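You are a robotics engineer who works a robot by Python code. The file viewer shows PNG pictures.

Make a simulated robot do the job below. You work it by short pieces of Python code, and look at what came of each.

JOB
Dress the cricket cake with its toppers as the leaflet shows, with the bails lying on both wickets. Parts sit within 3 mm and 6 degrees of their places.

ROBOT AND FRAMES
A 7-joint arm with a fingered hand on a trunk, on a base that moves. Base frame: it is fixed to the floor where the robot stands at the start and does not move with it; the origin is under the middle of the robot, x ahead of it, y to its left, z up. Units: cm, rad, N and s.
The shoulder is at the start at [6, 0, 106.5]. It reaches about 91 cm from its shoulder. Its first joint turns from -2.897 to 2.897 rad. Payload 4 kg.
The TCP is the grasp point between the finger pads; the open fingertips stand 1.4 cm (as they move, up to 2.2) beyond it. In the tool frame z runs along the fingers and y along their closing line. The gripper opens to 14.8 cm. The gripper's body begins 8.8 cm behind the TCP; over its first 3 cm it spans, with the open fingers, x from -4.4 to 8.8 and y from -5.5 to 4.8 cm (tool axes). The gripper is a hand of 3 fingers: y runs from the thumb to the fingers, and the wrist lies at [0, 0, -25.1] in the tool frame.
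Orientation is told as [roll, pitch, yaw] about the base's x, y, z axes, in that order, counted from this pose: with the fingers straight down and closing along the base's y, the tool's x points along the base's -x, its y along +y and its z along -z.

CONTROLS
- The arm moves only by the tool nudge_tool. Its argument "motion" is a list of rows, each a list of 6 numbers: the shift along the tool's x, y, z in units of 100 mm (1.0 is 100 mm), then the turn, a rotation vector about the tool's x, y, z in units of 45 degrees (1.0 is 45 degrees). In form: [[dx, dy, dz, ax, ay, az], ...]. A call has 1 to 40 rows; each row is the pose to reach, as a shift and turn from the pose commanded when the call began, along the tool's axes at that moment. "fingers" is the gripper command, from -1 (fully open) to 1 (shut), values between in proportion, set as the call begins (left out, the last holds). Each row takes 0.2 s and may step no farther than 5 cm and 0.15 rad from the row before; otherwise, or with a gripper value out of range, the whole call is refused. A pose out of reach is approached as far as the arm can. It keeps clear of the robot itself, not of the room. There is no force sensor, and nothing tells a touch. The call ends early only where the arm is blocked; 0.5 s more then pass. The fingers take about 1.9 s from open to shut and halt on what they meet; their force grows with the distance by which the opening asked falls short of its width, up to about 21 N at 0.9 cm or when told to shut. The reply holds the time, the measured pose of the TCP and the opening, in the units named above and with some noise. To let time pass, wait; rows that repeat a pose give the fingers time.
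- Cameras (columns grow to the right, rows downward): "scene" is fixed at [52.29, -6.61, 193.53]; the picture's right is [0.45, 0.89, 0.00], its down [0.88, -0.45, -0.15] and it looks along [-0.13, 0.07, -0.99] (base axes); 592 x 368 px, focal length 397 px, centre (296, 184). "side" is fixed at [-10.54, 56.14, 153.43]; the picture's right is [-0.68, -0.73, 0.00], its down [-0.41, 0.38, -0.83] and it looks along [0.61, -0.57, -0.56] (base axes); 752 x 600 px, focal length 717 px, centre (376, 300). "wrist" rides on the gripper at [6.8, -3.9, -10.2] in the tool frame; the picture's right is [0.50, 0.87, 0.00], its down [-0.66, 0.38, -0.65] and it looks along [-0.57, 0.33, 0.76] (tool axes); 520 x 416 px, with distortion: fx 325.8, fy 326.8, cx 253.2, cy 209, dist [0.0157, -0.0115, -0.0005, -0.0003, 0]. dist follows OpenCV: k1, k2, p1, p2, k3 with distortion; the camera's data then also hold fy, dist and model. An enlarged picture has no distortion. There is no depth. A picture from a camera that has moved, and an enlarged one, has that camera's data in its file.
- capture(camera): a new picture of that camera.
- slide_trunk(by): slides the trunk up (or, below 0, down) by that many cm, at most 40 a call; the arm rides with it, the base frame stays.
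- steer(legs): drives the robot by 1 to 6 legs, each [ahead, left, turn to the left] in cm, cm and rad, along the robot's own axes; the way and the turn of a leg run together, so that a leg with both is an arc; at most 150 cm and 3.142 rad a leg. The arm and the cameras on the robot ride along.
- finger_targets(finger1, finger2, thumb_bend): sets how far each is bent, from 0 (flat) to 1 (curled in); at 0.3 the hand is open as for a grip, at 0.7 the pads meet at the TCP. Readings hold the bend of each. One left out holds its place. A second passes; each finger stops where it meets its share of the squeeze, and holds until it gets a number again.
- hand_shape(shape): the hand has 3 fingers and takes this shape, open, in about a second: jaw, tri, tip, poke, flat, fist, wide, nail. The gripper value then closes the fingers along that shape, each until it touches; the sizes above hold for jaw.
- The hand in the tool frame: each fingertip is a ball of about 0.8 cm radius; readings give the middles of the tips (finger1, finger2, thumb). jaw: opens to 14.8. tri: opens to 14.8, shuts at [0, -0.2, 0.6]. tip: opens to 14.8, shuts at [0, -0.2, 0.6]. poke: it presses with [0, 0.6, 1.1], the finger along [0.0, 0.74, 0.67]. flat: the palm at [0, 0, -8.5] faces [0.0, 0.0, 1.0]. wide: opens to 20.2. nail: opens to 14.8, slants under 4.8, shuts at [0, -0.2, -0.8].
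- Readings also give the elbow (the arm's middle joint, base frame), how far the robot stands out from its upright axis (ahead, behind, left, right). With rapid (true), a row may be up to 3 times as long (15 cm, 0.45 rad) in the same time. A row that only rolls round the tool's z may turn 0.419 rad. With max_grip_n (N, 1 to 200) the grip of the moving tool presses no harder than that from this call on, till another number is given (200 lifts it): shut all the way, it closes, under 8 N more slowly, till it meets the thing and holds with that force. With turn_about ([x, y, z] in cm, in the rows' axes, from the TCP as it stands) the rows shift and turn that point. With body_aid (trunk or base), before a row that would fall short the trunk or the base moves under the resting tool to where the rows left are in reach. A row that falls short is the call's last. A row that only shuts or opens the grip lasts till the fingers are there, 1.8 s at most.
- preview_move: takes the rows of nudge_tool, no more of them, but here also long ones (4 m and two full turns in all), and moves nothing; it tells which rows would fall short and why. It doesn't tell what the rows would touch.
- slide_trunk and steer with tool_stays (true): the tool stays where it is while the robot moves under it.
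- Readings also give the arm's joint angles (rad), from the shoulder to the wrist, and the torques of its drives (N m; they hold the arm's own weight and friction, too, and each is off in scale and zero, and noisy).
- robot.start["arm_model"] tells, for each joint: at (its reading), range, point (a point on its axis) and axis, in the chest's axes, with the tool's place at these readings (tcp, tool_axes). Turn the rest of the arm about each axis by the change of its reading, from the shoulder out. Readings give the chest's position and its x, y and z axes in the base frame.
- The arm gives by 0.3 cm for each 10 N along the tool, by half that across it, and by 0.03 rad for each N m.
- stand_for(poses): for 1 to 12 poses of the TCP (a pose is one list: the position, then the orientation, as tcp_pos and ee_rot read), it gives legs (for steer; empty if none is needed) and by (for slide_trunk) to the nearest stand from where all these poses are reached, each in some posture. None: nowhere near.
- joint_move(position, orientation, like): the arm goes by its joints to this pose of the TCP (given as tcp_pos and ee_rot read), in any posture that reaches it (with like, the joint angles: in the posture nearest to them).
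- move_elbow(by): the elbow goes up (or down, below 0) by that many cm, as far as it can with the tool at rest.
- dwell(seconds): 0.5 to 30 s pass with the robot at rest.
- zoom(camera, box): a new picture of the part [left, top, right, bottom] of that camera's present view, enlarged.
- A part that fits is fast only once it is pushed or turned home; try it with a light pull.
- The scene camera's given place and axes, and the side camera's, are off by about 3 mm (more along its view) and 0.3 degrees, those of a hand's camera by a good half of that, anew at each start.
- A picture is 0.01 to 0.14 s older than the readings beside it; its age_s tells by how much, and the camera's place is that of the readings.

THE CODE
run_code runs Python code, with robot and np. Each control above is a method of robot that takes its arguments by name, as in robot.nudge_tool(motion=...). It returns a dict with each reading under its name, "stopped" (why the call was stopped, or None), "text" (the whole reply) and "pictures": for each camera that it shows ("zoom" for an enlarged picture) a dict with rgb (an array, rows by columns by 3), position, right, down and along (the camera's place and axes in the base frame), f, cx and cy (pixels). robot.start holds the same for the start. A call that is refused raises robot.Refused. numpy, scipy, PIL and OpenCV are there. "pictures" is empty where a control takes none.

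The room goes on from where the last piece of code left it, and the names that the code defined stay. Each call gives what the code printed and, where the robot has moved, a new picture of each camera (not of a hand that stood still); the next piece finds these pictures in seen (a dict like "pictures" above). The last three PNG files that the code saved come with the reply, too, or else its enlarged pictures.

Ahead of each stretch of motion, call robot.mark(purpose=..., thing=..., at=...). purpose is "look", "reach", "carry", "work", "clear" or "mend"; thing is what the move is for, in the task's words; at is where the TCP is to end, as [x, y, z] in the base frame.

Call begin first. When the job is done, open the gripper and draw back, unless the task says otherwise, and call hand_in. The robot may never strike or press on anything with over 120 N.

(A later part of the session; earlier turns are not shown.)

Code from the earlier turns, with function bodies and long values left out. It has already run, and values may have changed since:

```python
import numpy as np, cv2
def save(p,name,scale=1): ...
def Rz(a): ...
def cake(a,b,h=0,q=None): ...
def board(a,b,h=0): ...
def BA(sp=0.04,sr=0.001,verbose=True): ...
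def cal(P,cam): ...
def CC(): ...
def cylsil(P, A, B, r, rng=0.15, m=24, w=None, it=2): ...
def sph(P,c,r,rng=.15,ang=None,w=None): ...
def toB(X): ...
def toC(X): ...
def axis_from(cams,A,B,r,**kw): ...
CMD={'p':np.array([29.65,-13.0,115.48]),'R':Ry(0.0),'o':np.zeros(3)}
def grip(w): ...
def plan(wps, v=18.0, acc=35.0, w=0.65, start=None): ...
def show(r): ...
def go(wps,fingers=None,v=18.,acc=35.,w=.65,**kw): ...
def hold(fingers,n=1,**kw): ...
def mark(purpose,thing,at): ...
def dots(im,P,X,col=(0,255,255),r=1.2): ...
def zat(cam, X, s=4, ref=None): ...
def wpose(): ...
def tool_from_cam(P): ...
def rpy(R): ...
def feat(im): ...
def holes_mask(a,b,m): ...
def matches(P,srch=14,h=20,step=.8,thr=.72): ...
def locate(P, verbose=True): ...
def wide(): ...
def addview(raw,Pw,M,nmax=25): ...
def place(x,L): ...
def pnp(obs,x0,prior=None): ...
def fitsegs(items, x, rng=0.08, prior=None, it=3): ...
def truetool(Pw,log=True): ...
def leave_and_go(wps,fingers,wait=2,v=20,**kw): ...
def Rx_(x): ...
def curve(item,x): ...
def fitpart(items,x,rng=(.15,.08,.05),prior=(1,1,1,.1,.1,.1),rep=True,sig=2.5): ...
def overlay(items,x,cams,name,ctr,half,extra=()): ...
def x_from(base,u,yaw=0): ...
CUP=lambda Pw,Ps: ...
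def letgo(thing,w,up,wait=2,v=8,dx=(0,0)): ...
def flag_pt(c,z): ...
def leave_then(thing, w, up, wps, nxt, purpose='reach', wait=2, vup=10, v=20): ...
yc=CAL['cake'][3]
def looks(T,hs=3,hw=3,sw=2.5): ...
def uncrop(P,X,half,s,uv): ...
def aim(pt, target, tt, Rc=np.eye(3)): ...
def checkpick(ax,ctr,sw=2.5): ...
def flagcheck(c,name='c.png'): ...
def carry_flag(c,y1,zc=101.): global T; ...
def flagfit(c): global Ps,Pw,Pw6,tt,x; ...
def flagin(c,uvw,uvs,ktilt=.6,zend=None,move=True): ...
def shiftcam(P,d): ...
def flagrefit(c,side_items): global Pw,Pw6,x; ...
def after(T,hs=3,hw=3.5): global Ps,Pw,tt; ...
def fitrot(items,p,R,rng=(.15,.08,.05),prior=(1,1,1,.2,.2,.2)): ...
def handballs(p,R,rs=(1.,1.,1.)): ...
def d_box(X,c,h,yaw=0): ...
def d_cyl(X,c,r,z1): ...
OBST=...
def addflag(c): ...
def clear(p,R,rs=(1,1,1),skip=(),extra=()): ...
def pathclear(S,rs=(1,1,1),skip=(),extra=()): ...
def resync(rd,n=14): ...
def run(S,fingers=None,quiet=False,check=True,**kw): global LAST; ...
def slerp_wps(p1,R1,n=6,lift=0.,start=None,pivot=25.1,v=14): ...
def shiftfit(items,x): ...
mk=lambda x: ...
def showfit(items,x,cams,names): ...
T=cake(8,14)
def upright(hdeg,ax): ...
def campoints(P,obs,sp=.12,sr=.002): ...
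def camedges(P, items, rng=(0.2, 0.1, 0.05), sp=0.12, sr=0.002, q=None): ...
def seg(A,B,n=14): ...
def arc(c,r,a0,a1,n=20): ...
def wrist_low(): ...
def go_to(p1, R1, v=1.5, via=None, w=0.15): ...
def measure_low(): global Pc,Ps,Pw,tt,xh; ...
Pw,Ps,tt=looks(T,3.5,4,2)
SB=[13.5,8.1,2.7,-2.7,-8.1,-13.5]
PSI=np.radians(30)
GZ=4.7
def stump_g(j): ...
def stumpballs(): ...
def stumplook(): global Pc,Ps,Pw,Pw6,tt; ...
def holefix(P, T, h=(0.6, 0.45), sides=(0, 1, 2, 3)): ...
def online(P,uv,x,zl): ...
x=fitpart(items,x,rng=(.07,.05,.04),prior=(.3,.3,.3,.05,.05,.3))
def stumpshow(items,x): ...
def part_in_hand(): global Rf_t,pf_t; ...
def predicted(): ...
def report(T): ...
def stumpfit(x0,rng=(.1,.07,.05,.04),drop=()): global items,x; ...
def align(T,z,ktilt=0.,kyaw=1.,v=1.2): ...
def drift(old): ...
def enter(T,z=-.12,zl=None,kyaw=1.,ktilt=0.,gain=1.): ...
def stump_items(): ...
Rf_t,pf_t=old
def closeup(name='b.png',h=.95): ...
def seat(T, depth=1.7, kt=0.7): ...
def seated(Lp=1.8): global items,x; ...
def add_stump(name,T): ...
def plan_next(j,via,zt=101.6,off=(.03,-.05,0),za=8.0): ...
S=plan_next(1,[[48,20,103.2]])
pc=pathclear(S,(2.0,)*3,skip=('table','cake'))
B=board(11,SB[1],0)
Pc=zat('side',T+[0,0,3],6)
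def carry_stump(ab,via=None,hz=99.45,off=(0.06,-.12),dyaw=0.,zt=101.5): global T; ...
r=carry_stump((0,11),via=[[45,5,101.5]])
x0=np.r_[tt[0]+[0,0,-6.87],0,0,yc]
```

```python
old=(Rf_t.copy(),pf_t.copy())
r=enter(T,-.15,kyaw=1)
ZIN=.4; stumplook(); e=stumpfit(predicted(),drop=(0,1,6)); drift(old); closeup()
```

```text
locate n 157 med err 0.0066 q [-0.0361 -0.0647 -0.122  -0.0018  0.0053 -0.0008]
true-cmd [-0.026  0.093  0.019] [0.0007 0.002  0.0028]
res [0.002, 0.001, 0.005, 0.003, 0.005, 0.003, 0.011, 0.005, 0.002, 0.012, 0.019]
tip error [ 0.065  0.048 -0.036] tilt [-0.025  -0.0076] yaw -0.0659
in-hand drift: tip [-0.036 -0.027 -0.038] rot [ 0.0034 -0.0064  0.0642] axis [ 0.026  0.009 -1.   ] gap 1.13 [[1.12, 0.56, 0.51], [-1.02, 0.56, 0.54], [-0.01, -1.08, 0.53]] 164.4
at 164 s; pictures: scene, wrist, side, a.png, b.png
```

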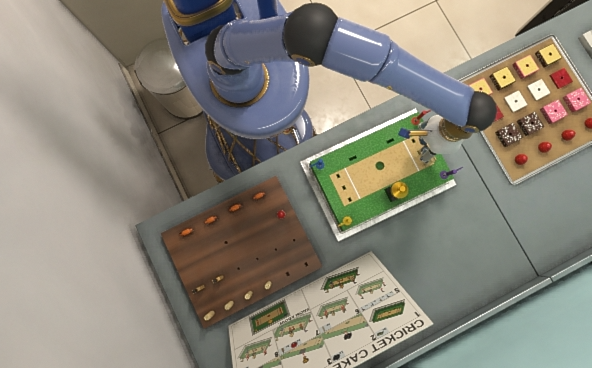

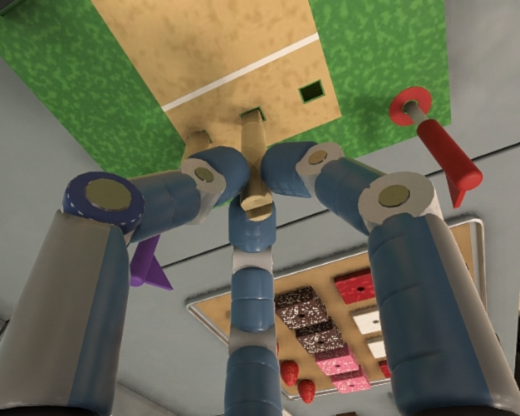

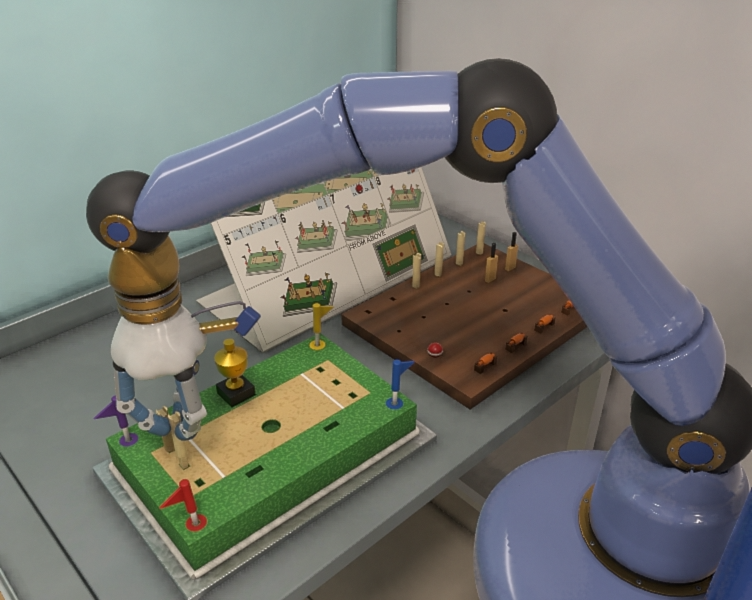

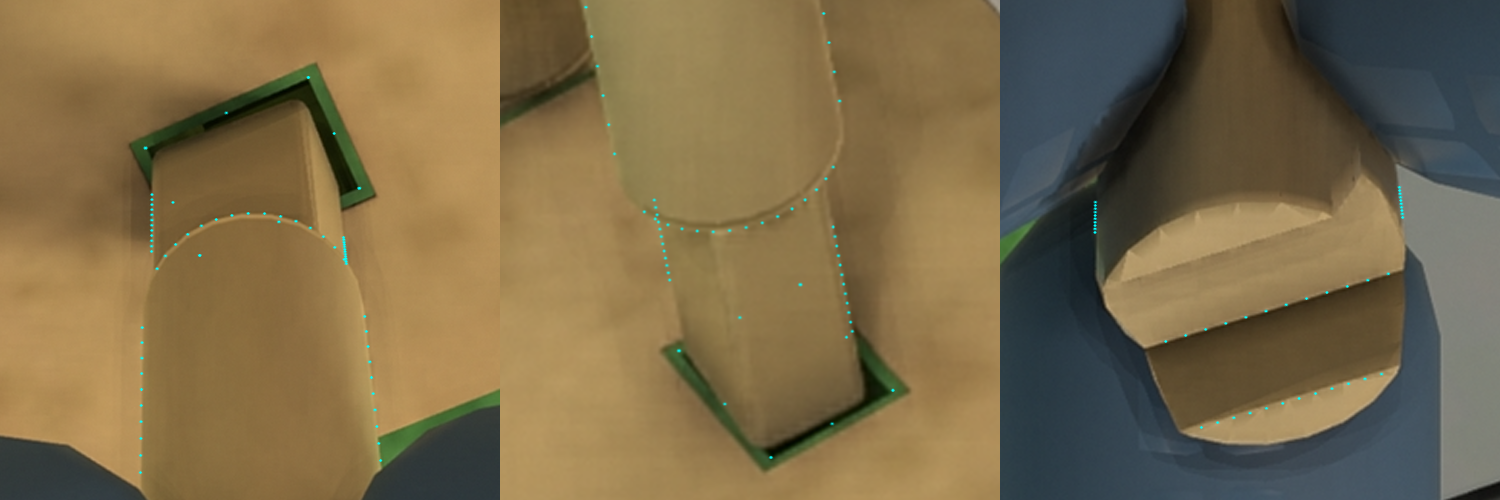

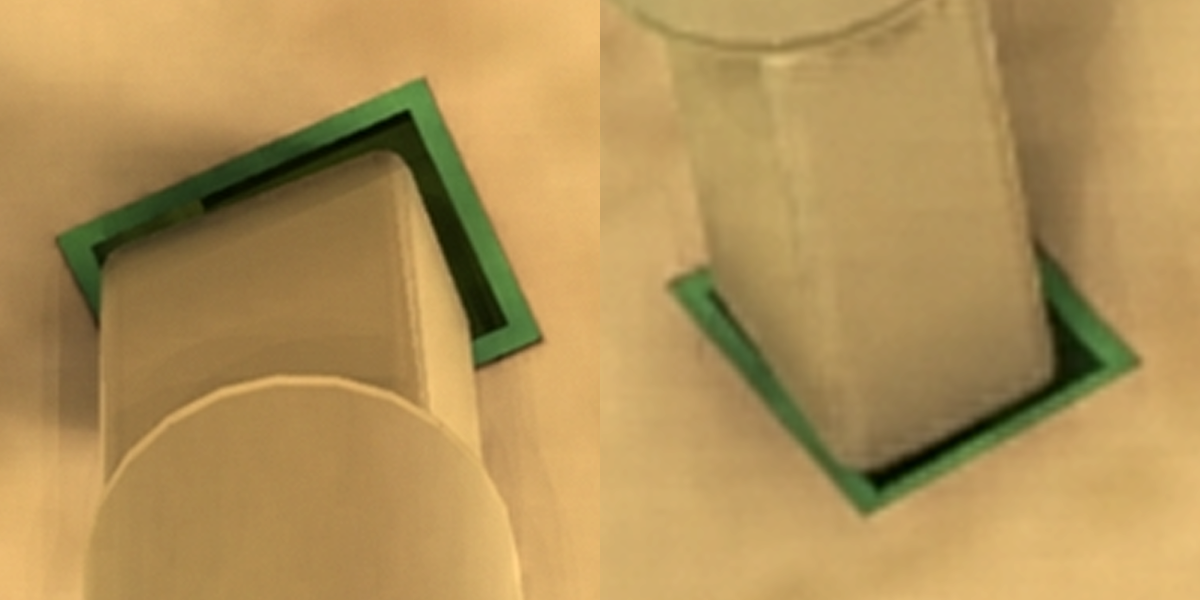

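```python
def hop(T,lift=.12,down=.25,kyaw=1.,gain=1.,extra=(0,0)):
    Rc=Rz(kyaw*(yc-x[5])); p1,o1=aim(x[:3],np.r_[T[:2],x[2]],tt,Rc); p=CMD['p'].copy(); o=CMD['o'].copy(); d=gain*(p1-p)+np.r_[extra,0]; d[2]=0
    S=np.array([np.r_[p+d*.4+[0,0,lift],o+(o1-o)*.4],np.r_[p+d+[0,0,lift],o1],np.r_[p+d+[0,0,lift-.12],o1],np.r_[p+d+[0,0,-down],o1]])
    return run(S,quiet=True)
old=(Rf_t.copy(),pf_t.copy())
r=hop(T,.15,.15)
stumplook(); e=stumpfit(predicted(),drop=(0,1,6)); drift(old); closeup()
```

```text
locate n 157 med err 0.006 q [ 0.0706 -0.0113 -0.12   -0.0014  0.0036  0.0018]
true-cmd [-0.     0.122  0.187] [0.0008 0.0011 0.0011]
res [0.003, 0.001, 0.002, 0.002, 0.012, 0.002, 0.009, 0.003, 0.002, 0.014, 0.015]
tip error [-0.091 -0.21   0.037] tilt [-0.0022  0.0376] yaw -0.0443
in-hand drift: tip [ 0.248 -0.109 -0.055] rot [0.0228 0.0462 0.0433] axis [-0.021  0.032 -0.999] gap 1.14 [[1.03, 0.71, 0.46], [-1.12, 0.67, 0.51], [0.01, -1.02, 0.42]] 165.7
at 166 s; pictures: scene, wrist, side, a.png, b.png
```

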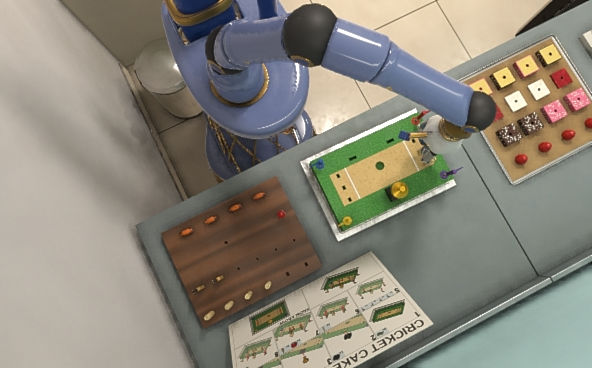

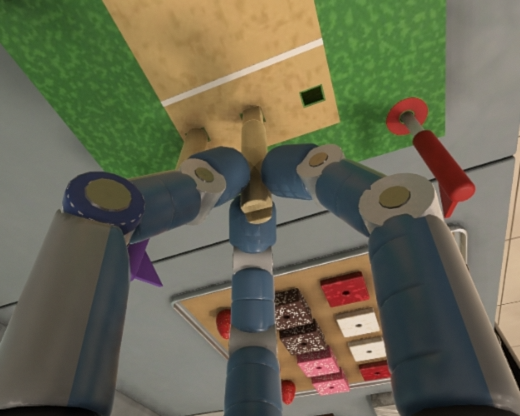

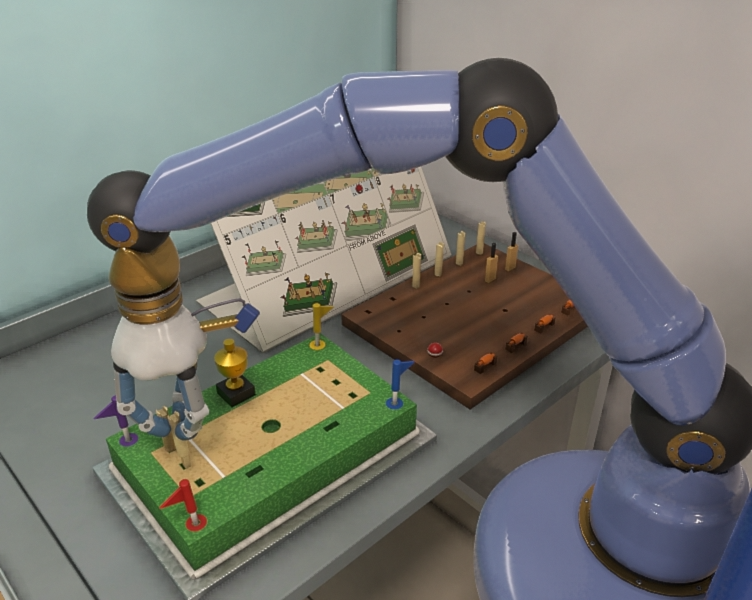

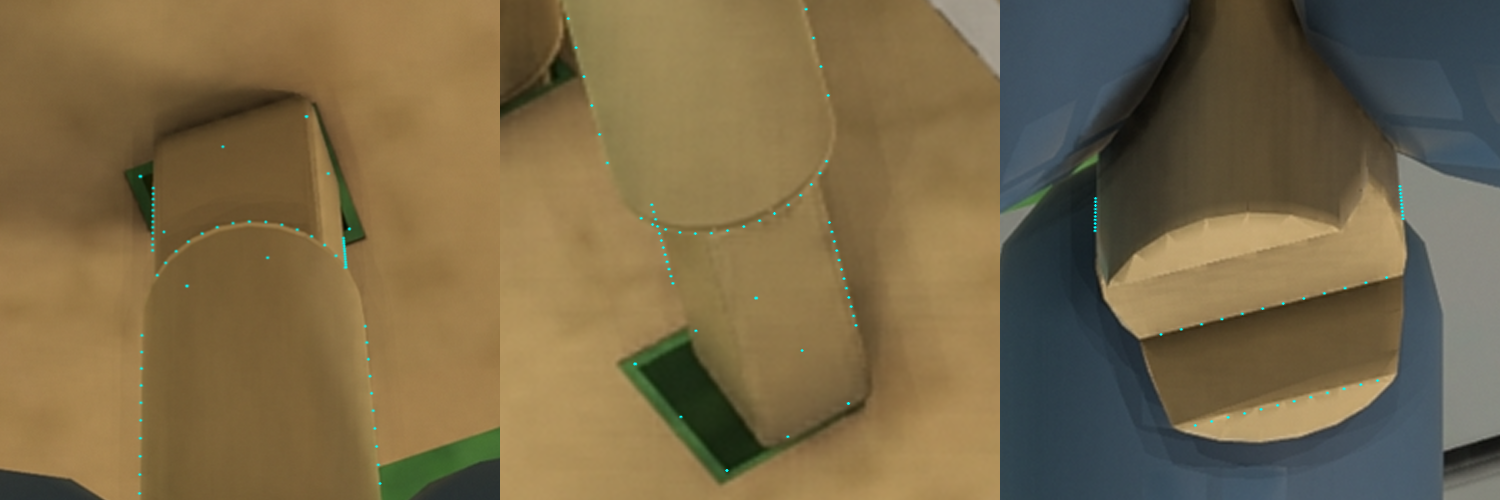

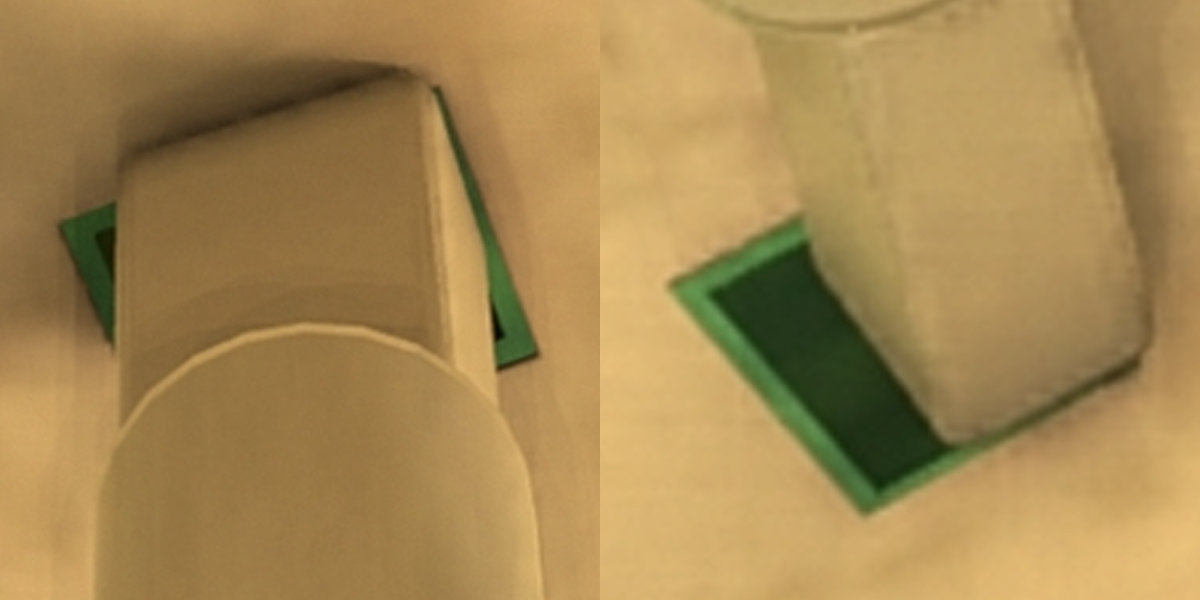

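```python
old=(Rf_t.copy(),pf_t.copy())
Rc=Rz(yc-x[5]); p1,o1=aim(x[:3],np.r_[T[:2],x[2]],tt,Rc); p=CMD['p'].copy(); o=CMD['o'].copy(); d=p1-p+[.03,0,0]; d[2]=0; print(d)
S=np.array([np.r_[p+[0,0,.3],o],np.r_[p+d*.5+[0,0,.48],(o+o1)/2],np.r_[p+d+[0,0,.48],o1],np.r_[p+d+[0,0,.32],o1]])
r=run(S,quiet=True)
ZIN=0.1; stumplook(); e=stumpfit(predicted(),rng=(.2,.1,.07,.05,.04)); drift(old); closeup()
```

```text
[0.12399776 0.20727868 0.        ]
locate n 153 med err 0.0069 q [ 0.068  -0.0777 -0.0049 -0.0019  0.0043  0.0022]
true-cmd [-0.037  0.092  0.027] [-0.0001  0.0024  0.0025]
res [0.003, 0.002, 0.003, 0.001, 0.002, 0.008, 0.006, 0.009, 0.006, 0.008, 0.004, 0.001, 0.014, 0.017]
tip error [-0.064  0.047  0.128] tilt [0.0045 0.0233] yaw -0.0081
in-hand drift: tip [-0.018  0.096  0.07 ] rot [-0.0158 -0.0044  0.0095] axis [-0.017  0.016 -1.   ] gap 1.1 [[1.03, 0.71, 0.46], [-1.12, 0.67, 0.51], [0.07, -1.09, 0.45]] 166.9
at 167 s; pictures: scene, wrist, side, a.png, b.png
```

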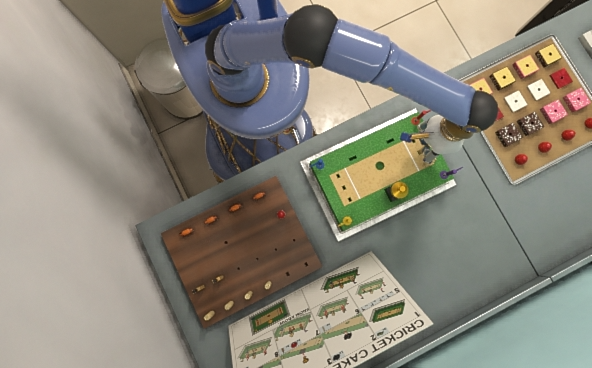

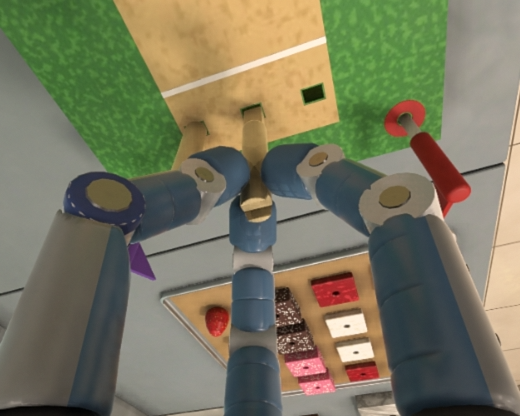

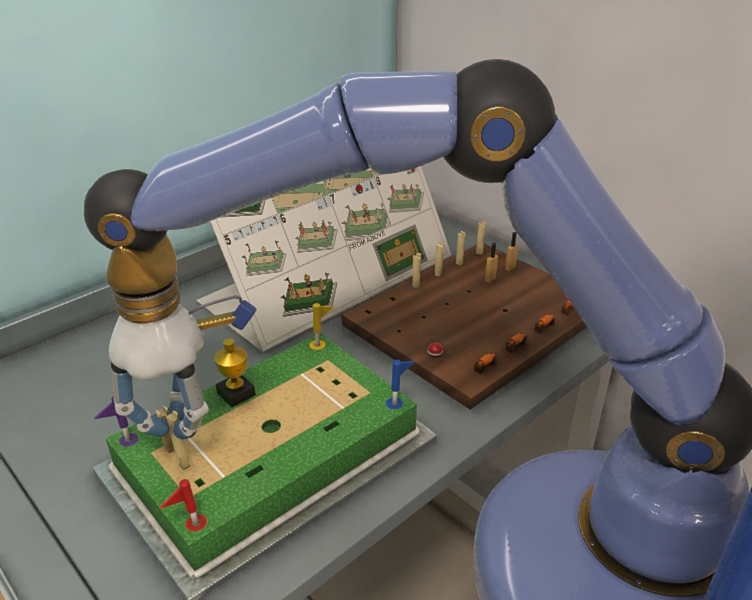

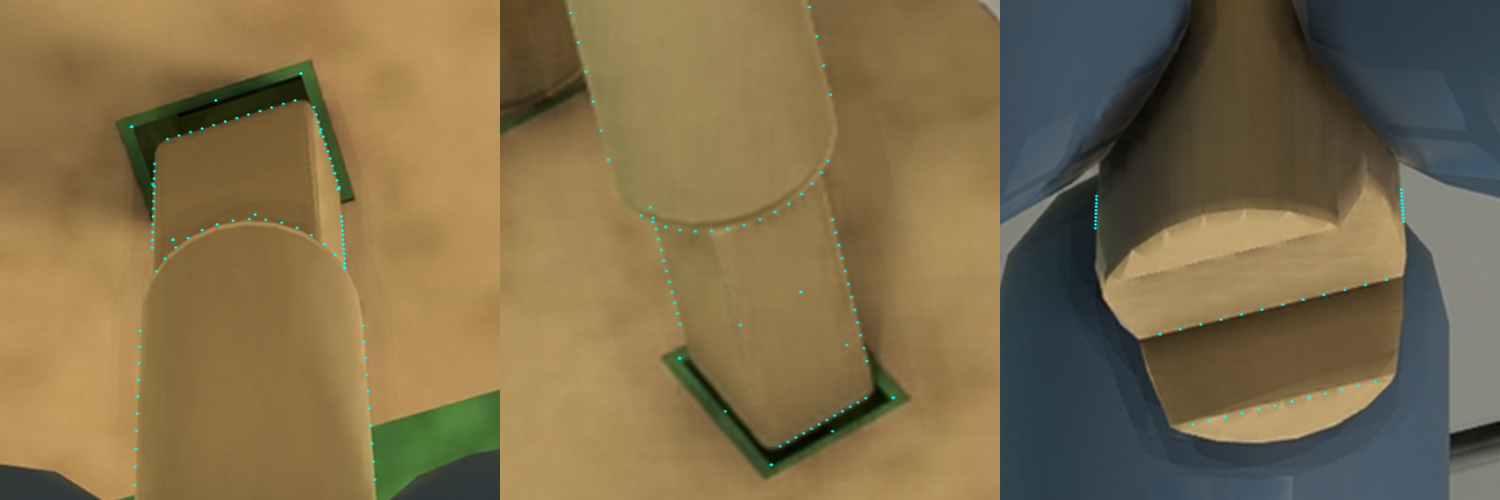

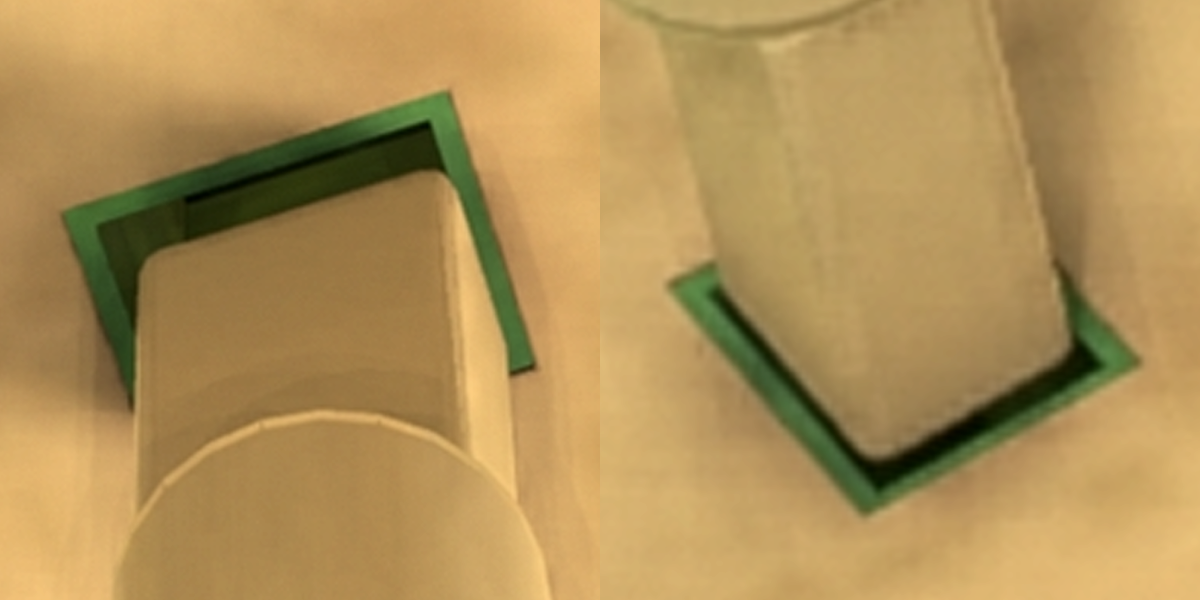

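```python
old=(Rf_t.copy(),pf_t.copy())
r=enter(T+[.015,-.01,0],-.10,kyaw=0)
ZIN=.4; stumplook(); e=stumpfit(predicted(),drop=(0,1,6)); drift(old); closeup()
```

```text
locate n 154 med err 0.0068 q [ 0.0301 -0.0664 -0.0459 -0.0027  0.0055  0.0023]
true-cmd [0.008 0.068 0.002] [-0.0004  0.0022  0.0023]
res [0.001, 0.002, 0.005, 0.011, 0.015, 0.008, 0.012, 0.005, 0.001, 0.016, 0.012]
tip error [ 0.071 -0.026 -0.086] tilt [0.001  0.0171] yaw -0.0062
in-hand drift: tip [-0.012 -0.001 -0.039] rot [-0.0028 -0.0068 -0.0021] axis [-0.01   0.014 -1.   ] gap 1.11 [[1.03, 0.71, 0.46], [-1.12, 0.67, 0.51], [0.07, -1.09, 0.45]] 168.0
at 168 s; pictures: scene, wrist, side, a.png, b.png
```

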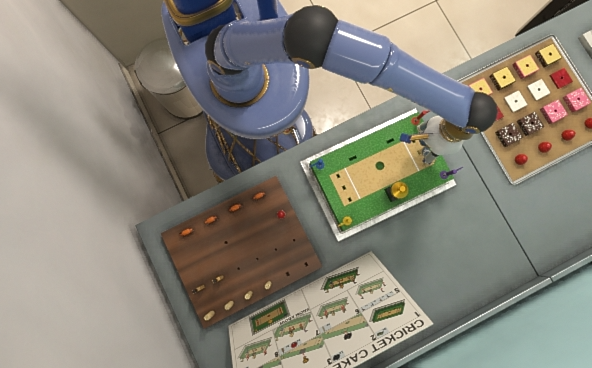

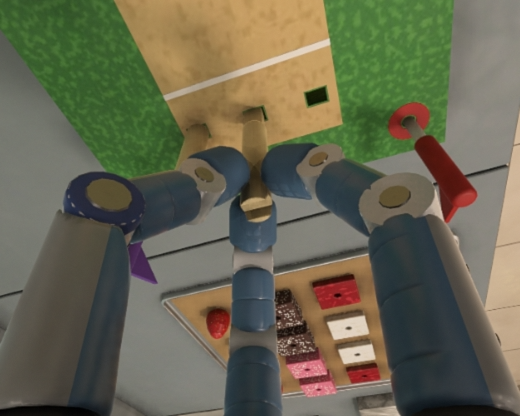

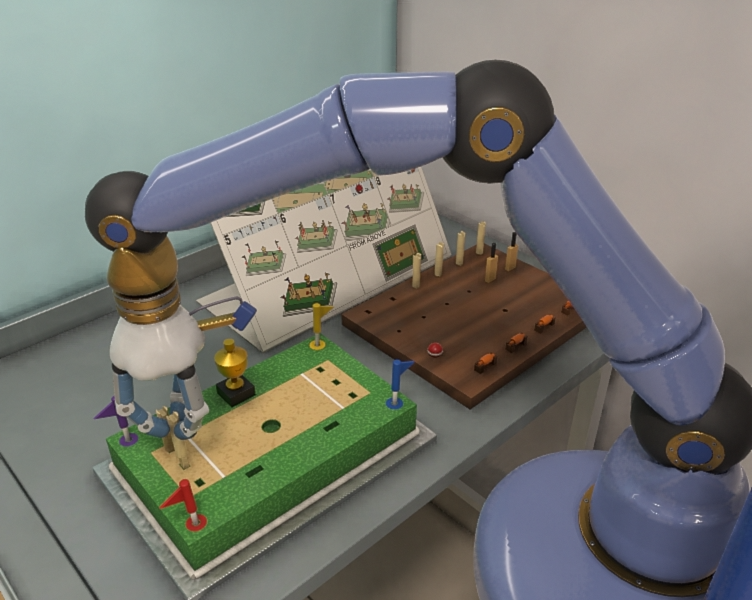

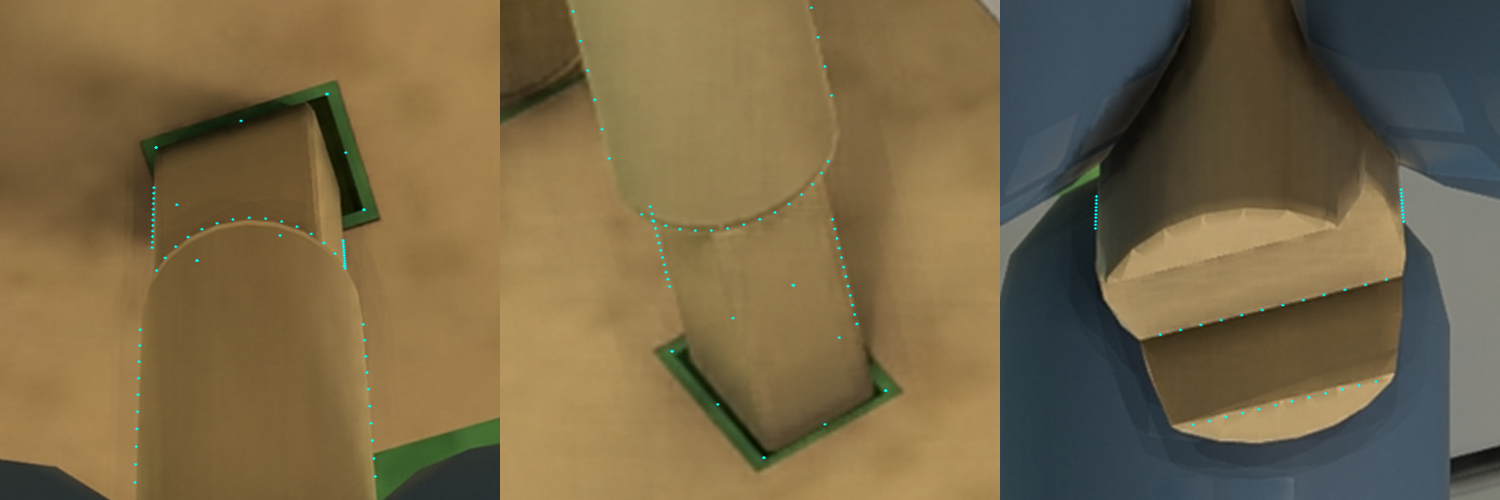

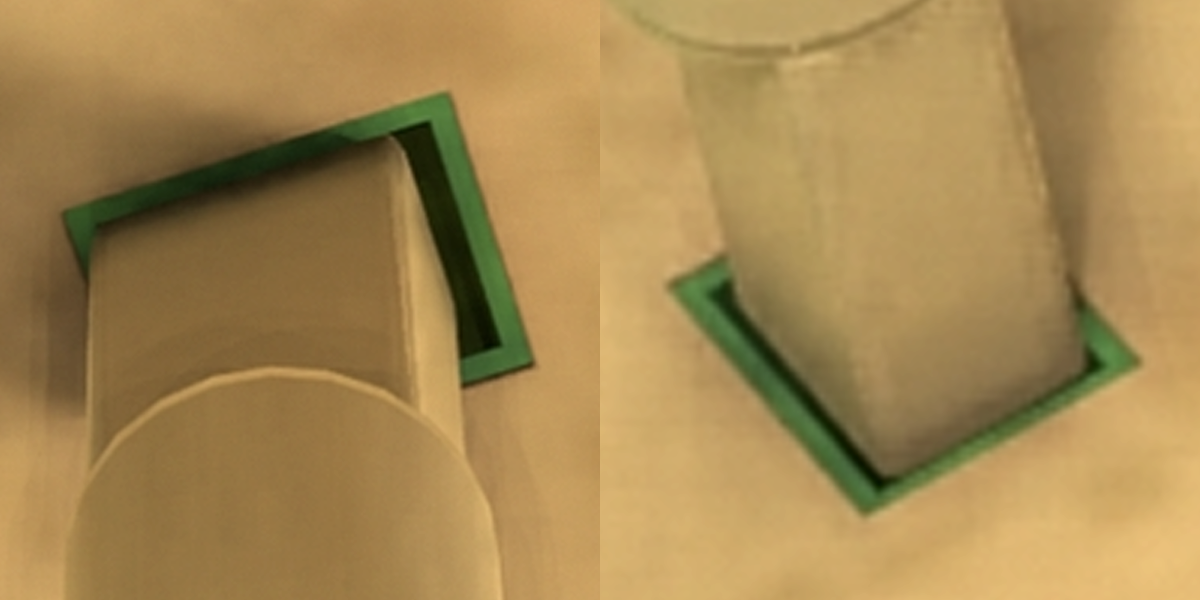

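```python
old=(Rf_t.copy(),pf_t.copy())
r=hop(T,.08,.15,kyaw=0,gain=.8)
stumplook(); e=stumpfit(predicted(),drop=(0,1,6)); drift(old); closeup()
```

```text
locate n 156 med err 0.0073 q [ 0.0847 -0.0546  0.0465 -0.0015  0.0056  0.0003]
true-cmd [-0.062  0.031  0.061] [-0.0002  0.0021  0.0023]
res [0.003, 0.001, 0.002, 0.008, 0.006, 0.002, 0.007, 0.001, 0.002, 0.013, 0.016]
tip error [ 0.002  0.05  -0.229] tilt [-0.0074  0.0083] yaw -0.0008
in-hand drift: tip [-0.104  0.033  0.052] rot [-0.0013 -0.0118 -0.0055] axis [ 0.002  0.012 -1.   ] gap 1.12 [[1.03, 0.71, 0.46], [-1.05, 0.68, 0.5], [0.07, -1.09, 0.45]] 169.0
at 169 s; pictures: scene, wrist, side, a.png, b.png
```

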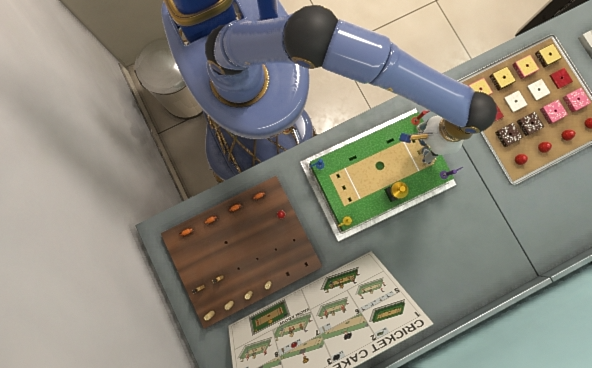

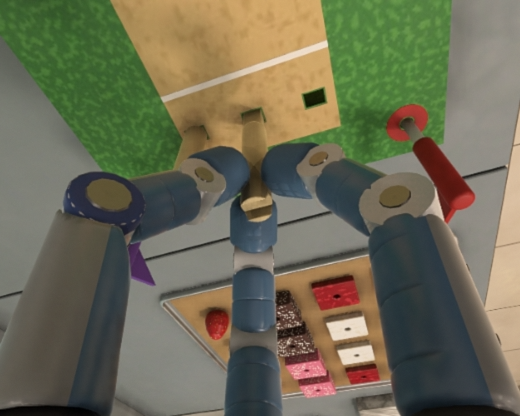

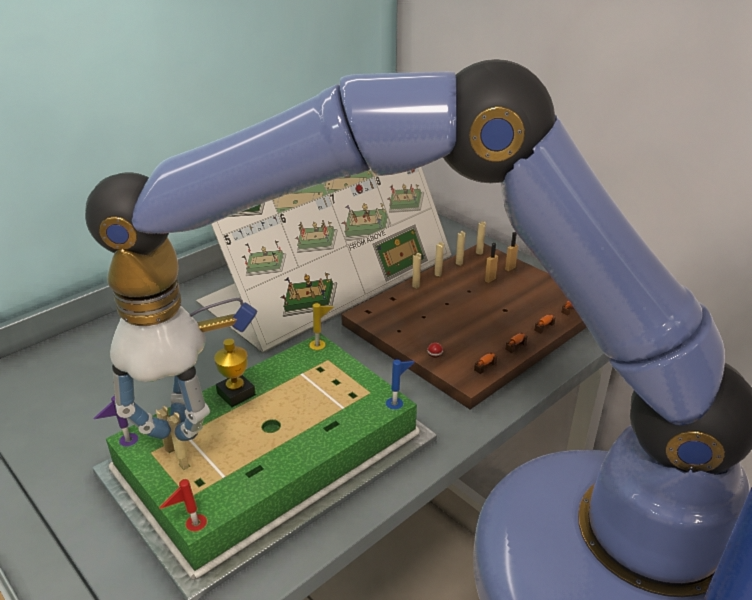

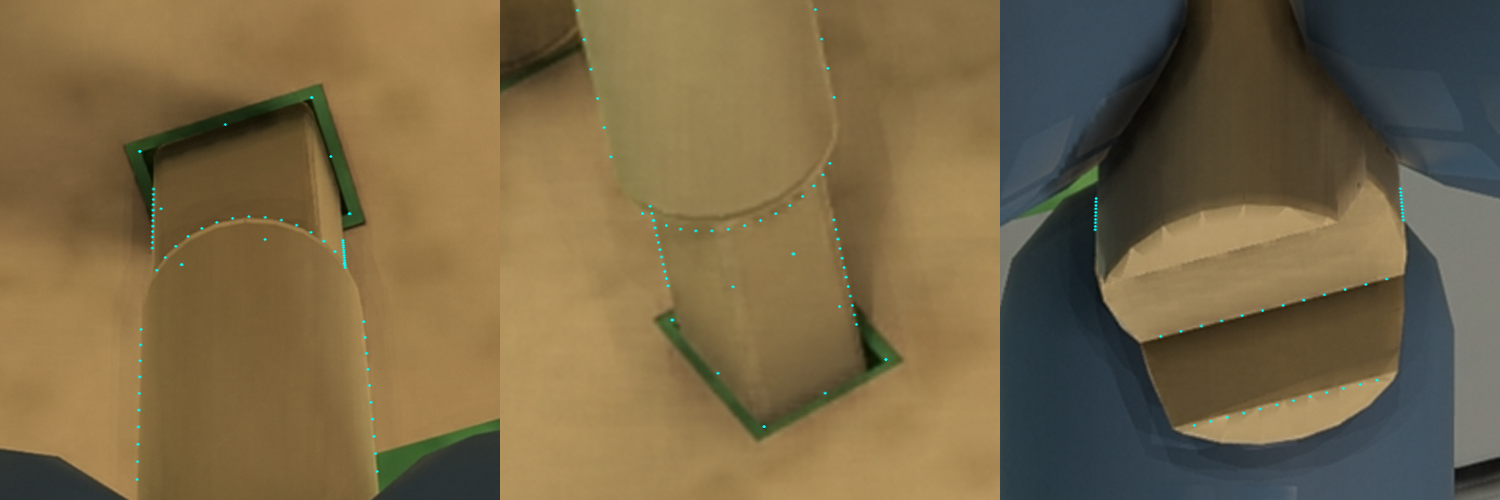

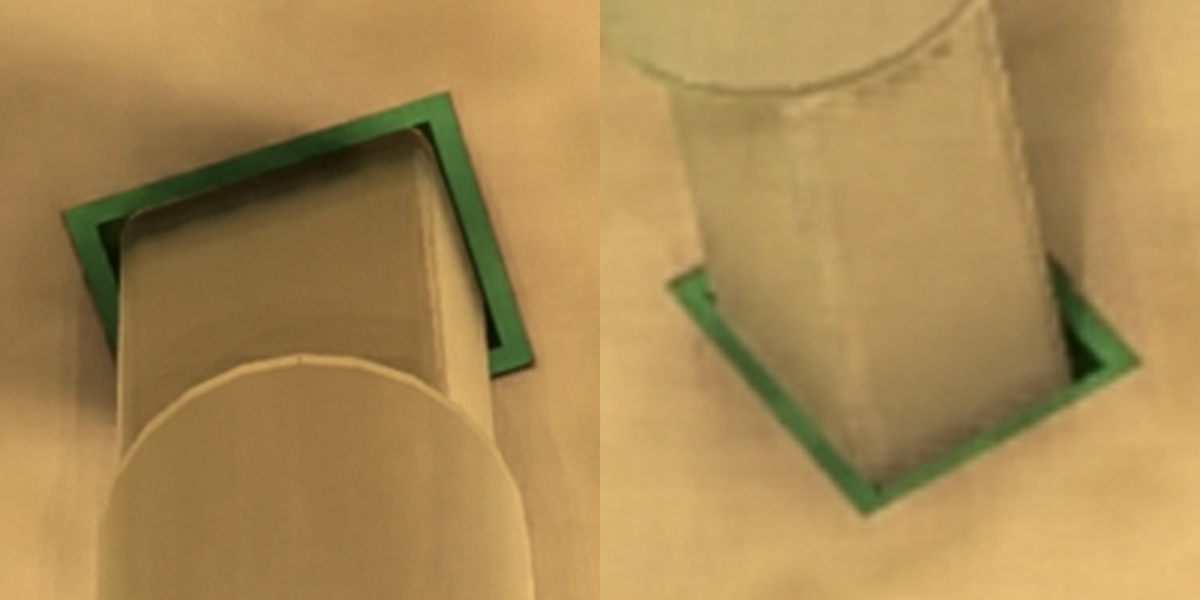

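```python
print(clear(CMD['p']-[0,0,1.5],CMD['R'],(1.2,)*3,skip=('table','cake')),clear(CMD['p']-[0,0,1.5],CMD['R'],(2.0,)*3,skip=('table','cake')))
r=seat(T,1.70); print(r['joint torques'])
old=(Rf_t.copy(),pf_t.copy()); stumplook(); seated(); drift(old)
```

```text
{'s0': (0.87, 'th0.75')} {'s0': (1.03, 'th0.5')}
[0.13, -17.31, 1.05, -7.64, 0.01, -0.04, 0.0]
locate n 140 med err 0.0074 q [ 0.0673 -0.1156 -0.0189 -0.0025  0.004   0.0025]
true-cmd [-0.004  0.084  0.032] [-0.0001  0.0027  0.0025]
res [0.002, 0.004, 0.004, 0.004, 0.01, 0.02, 0.003]
tip error [ 0.021  0.006 -1.728] tilt [0.0017 0.0021] yaw 0.0176
in-hand drift: tip [ 0.068  0.021 -0.001] rot [-0.01    0.0027 -0.0182] axis [-0.001  0.002 -1.   ] gap 1.04 [[1.15, 0.57, 0.56], [-1.05, 0.68, 0.5], [0.07, -1.09, 0.45]] 170.5
at 170 s; pictures: scene, wrist, side, a.png
```

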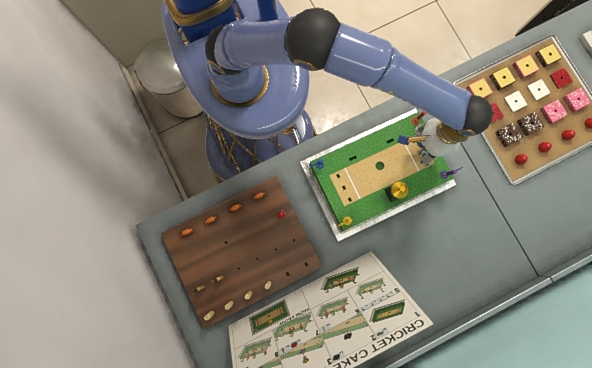

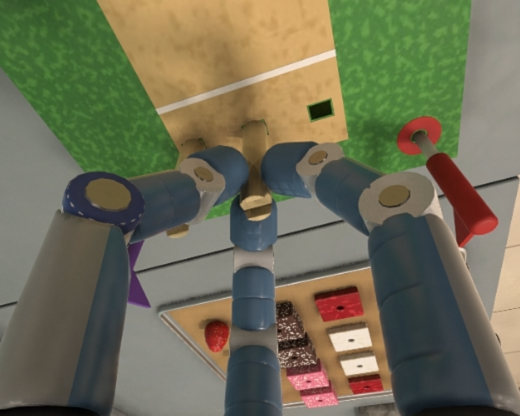

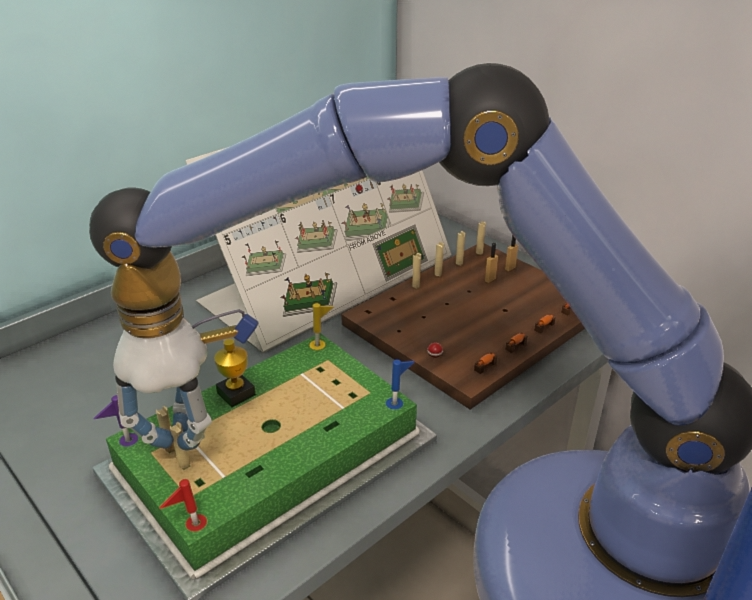

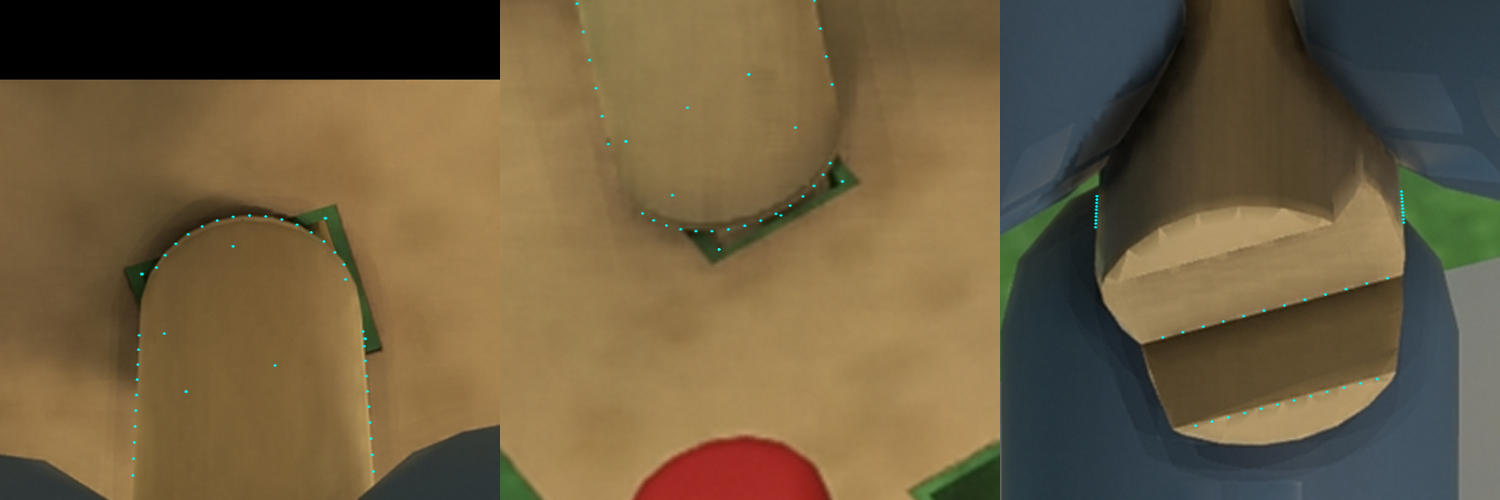

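```python
add_stump('s1',T)
def fetch(j,via,own,**kw):
    S=plan_next(j,via,**kw); pc=pathclear(S,(2.0,)*3,skip=('table','cake')); print(len(S),pc)
    assert all(v[0]>(.3 if k in(own,'bs%d'%j) else .8) for k,v in pc.items())
    mark('clear','stump',CMD['p']+[0,0,4]); r=hold(grip(2.6),1,quiet=True); print(r['fingertips'])
    mark('reach','stump',S[-1][:3]); r=run(S)
    B=board(11,SB[j],0); checkpick([B+[0,0,z] for z in (0,2,4.7,5.74)],B+[0,0,4.5])
    Pc=zat('side',T+[0,0,3],6); save(Pc,'b.png')
fetch(2,[[48,15,103.0]],'s1')
```

```text
21 {'s0': (1.08, 'th0.5', 0.0), 's1': (0.46, 'f20', 0.0), 'trophy': (2.63, 'th0.5', 5.5), 'yellow': (2.67, 'f20', 10.5), 'bs2': (0.55, 'f10', 19.5), 'bs3': (1.04, 'th1', 21.0)}
[[1.82, 0.95, 0.69], [-1.85, 1.08, 0.59], [0.0, -1.98, 0.49]]
{'stopped': None, 'clock': 176.7, 'tcp_pos': [58.83, -17.13, 93.63], 'ee_rot': [0.001, -0.001, 0.522], 'finger_gap': 2.56, 'bend': [0.63, 0.63, 0.63], 'fingertips': [[1.82, 0.95, 0.69], [-1.85, 1.08, 0.59], [0.0, -2.06, 0.53]]}
  q [0.344, 0.716, 0.049, 1.311, -0.035, 1.117, -2.384] tau [-0.15, -18.94, -0.16, -7.62, 0.01, -0.14, 0.01] chest [0.04, 0.04, 106.47]
  cmd [ 58.854 -17.103  93.583] [0.     0.     0.5236]
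at 177 s; pictures: scene, wrist, side, a.png, b.png
```

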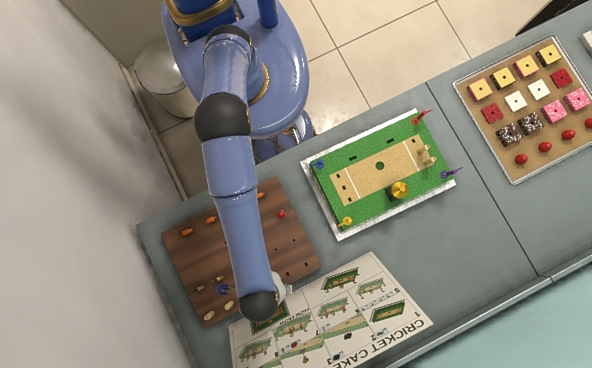

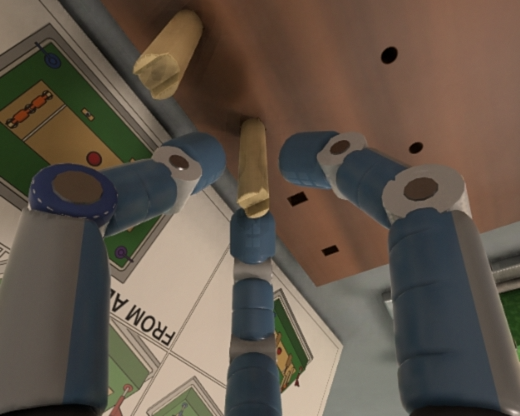

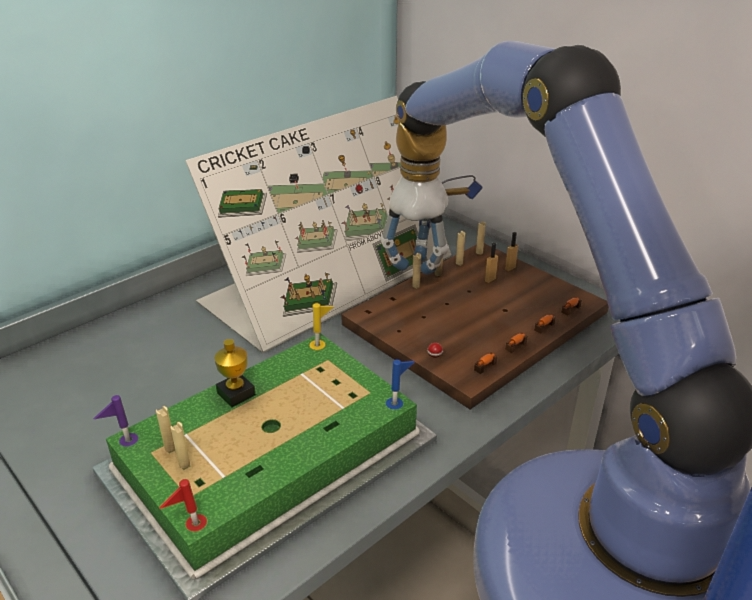

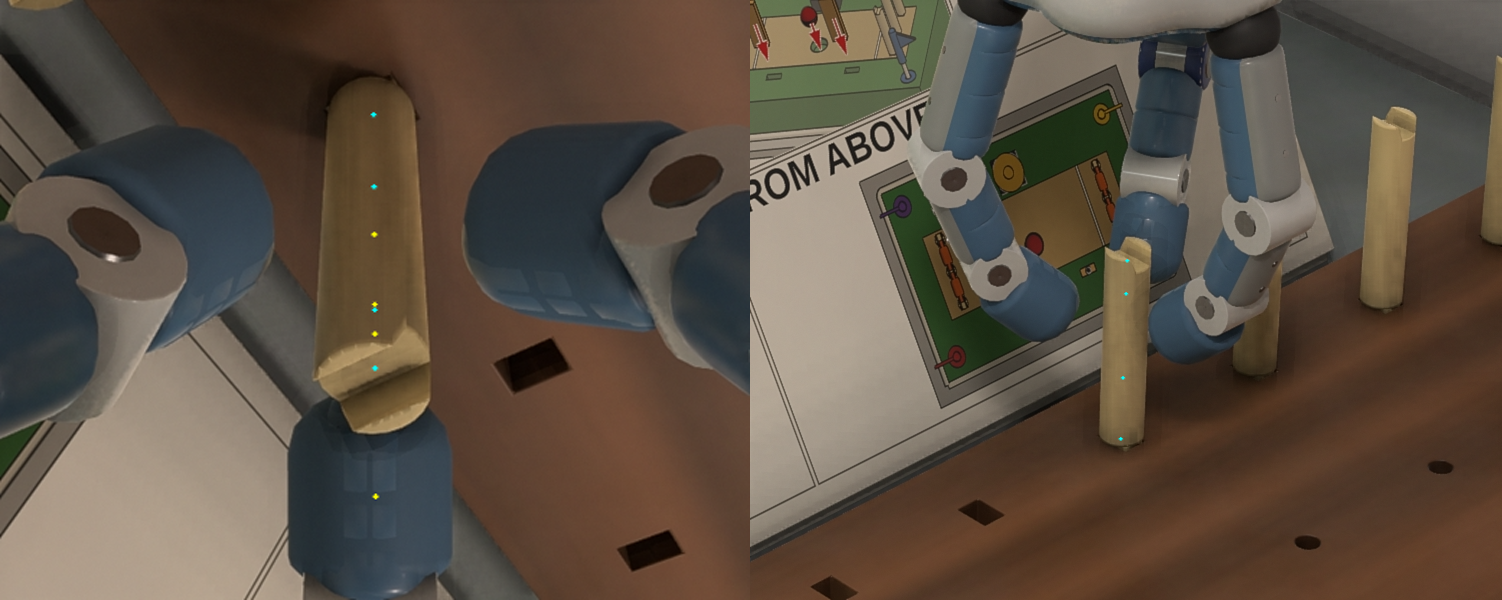

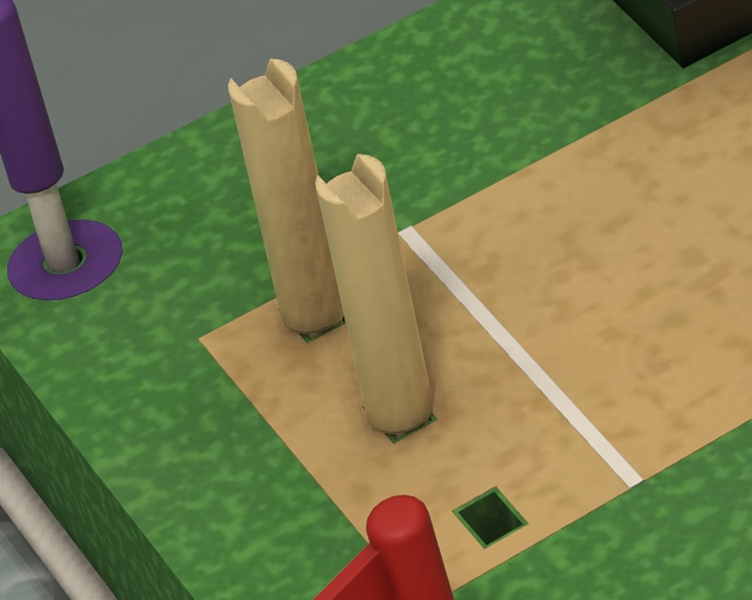

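```python
OBST.pop('bs2')
def carry_stump(ab,via=None,hz=99.4,off=(0.04,-.09),dyaw=0.,zt=101.5,N=5,w=.8):
    global T
    T=cake(*ab); p=CMD['p']; e=np.r_[T[:2]+off,hz]
    wps=[dict(p=p+[0,0,2.2],v=5,r=.3),dict(p=[p[0]-.5,p[1]+.5,zt],r=3.5,v=14)]+[dict(p=v_,r=12) for v_ in (via or [])]+[dict(p=[e[0],e[1],zt+.3],yaw=PSI+yc+dyaw,r=1.5),dict(p=e,v=5)]
    S=plan(wps,v=20); pc=pathclear(S,(1.2,)*3,extra=stumpballs(),skip=('table','cake')); print(len(S),pc); assert all(v[0]>.7 for v in pc.values())
    mark('reach','stump',p); r=hold(grip(w),1,max_grip_n=N,quiet=True); print(r['clock'],r['finger_gap'],r['fingertips']); assert r['finger_gap']<1.6
    mark('carry','stump',T+[0,0,GZ+.55]); return run(S)
r=carry_stump((-3.4,11),via=[[43.5,5,101.5],[42,24,101.7]],dyaw=.08)
ZIN=0; stumplook()
x0=np.r_[tt[0]+[0,0,-6.87],0,0,yc]
e=stumpfit(x0,rng=(.3,.2,.1,.07,.05,.04))
```

```text
21 {'bs3': (1.29, 'th1.25', 0.0), 's1': (1.47, 'th0.25', 21.0), 'red': (2.58, 'f11', 21.0)}
177.8 1.03 [[1.12, 0.62, 0.42], [-1.1, 0.65, 0.57], [-0.01, -1.18, 0.58]]
{'stopped': None, 'clock': 182.5, 'tcp_pos': [42.95, 33.27, 99.32], 'ee_rot': [0.002, 0.004, 0.572], 'finger_gap': 1.06, 'bend': [0.68, 0.68, 0.68], 'fingertips': [[1.1, 0.73, 0.48], [-1.13, 0.67, 0.43], [0.0, -1.04, 0.41]]}
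  q [-0.483, 0.504, 0.349, 1.52, -0.178, 1.154, -1.276] tau [0.46, -15.75, 1.45, -7.74, 0.05, -0.1, -0.05] chest [0.04, 0.05, 106.5]
  cmd [42.967 33.267 99.4  ] [0.     0.     0.5744]
locate n 147 med err 0.0064 q [ 0.1076 -0.1294 -0.1176 -0.0018  0.0043  0.0025]
true-cmd [-0.135  0.06   0.013] [ 0.0014  0.0092 -0.0014]
res [0.003, 0.002, 0.004, 0.008, 0.003, 0.003, 0.034, 0.009, 0.003, 0.003, 0.002, 0.006, 0.005, 0.022]
tip error [-0.259  0.13   0.316] tilt [0.0224 0.0137] yaw 0.0654
at 182 s; pictures: scene, wrist, side, a.png
```

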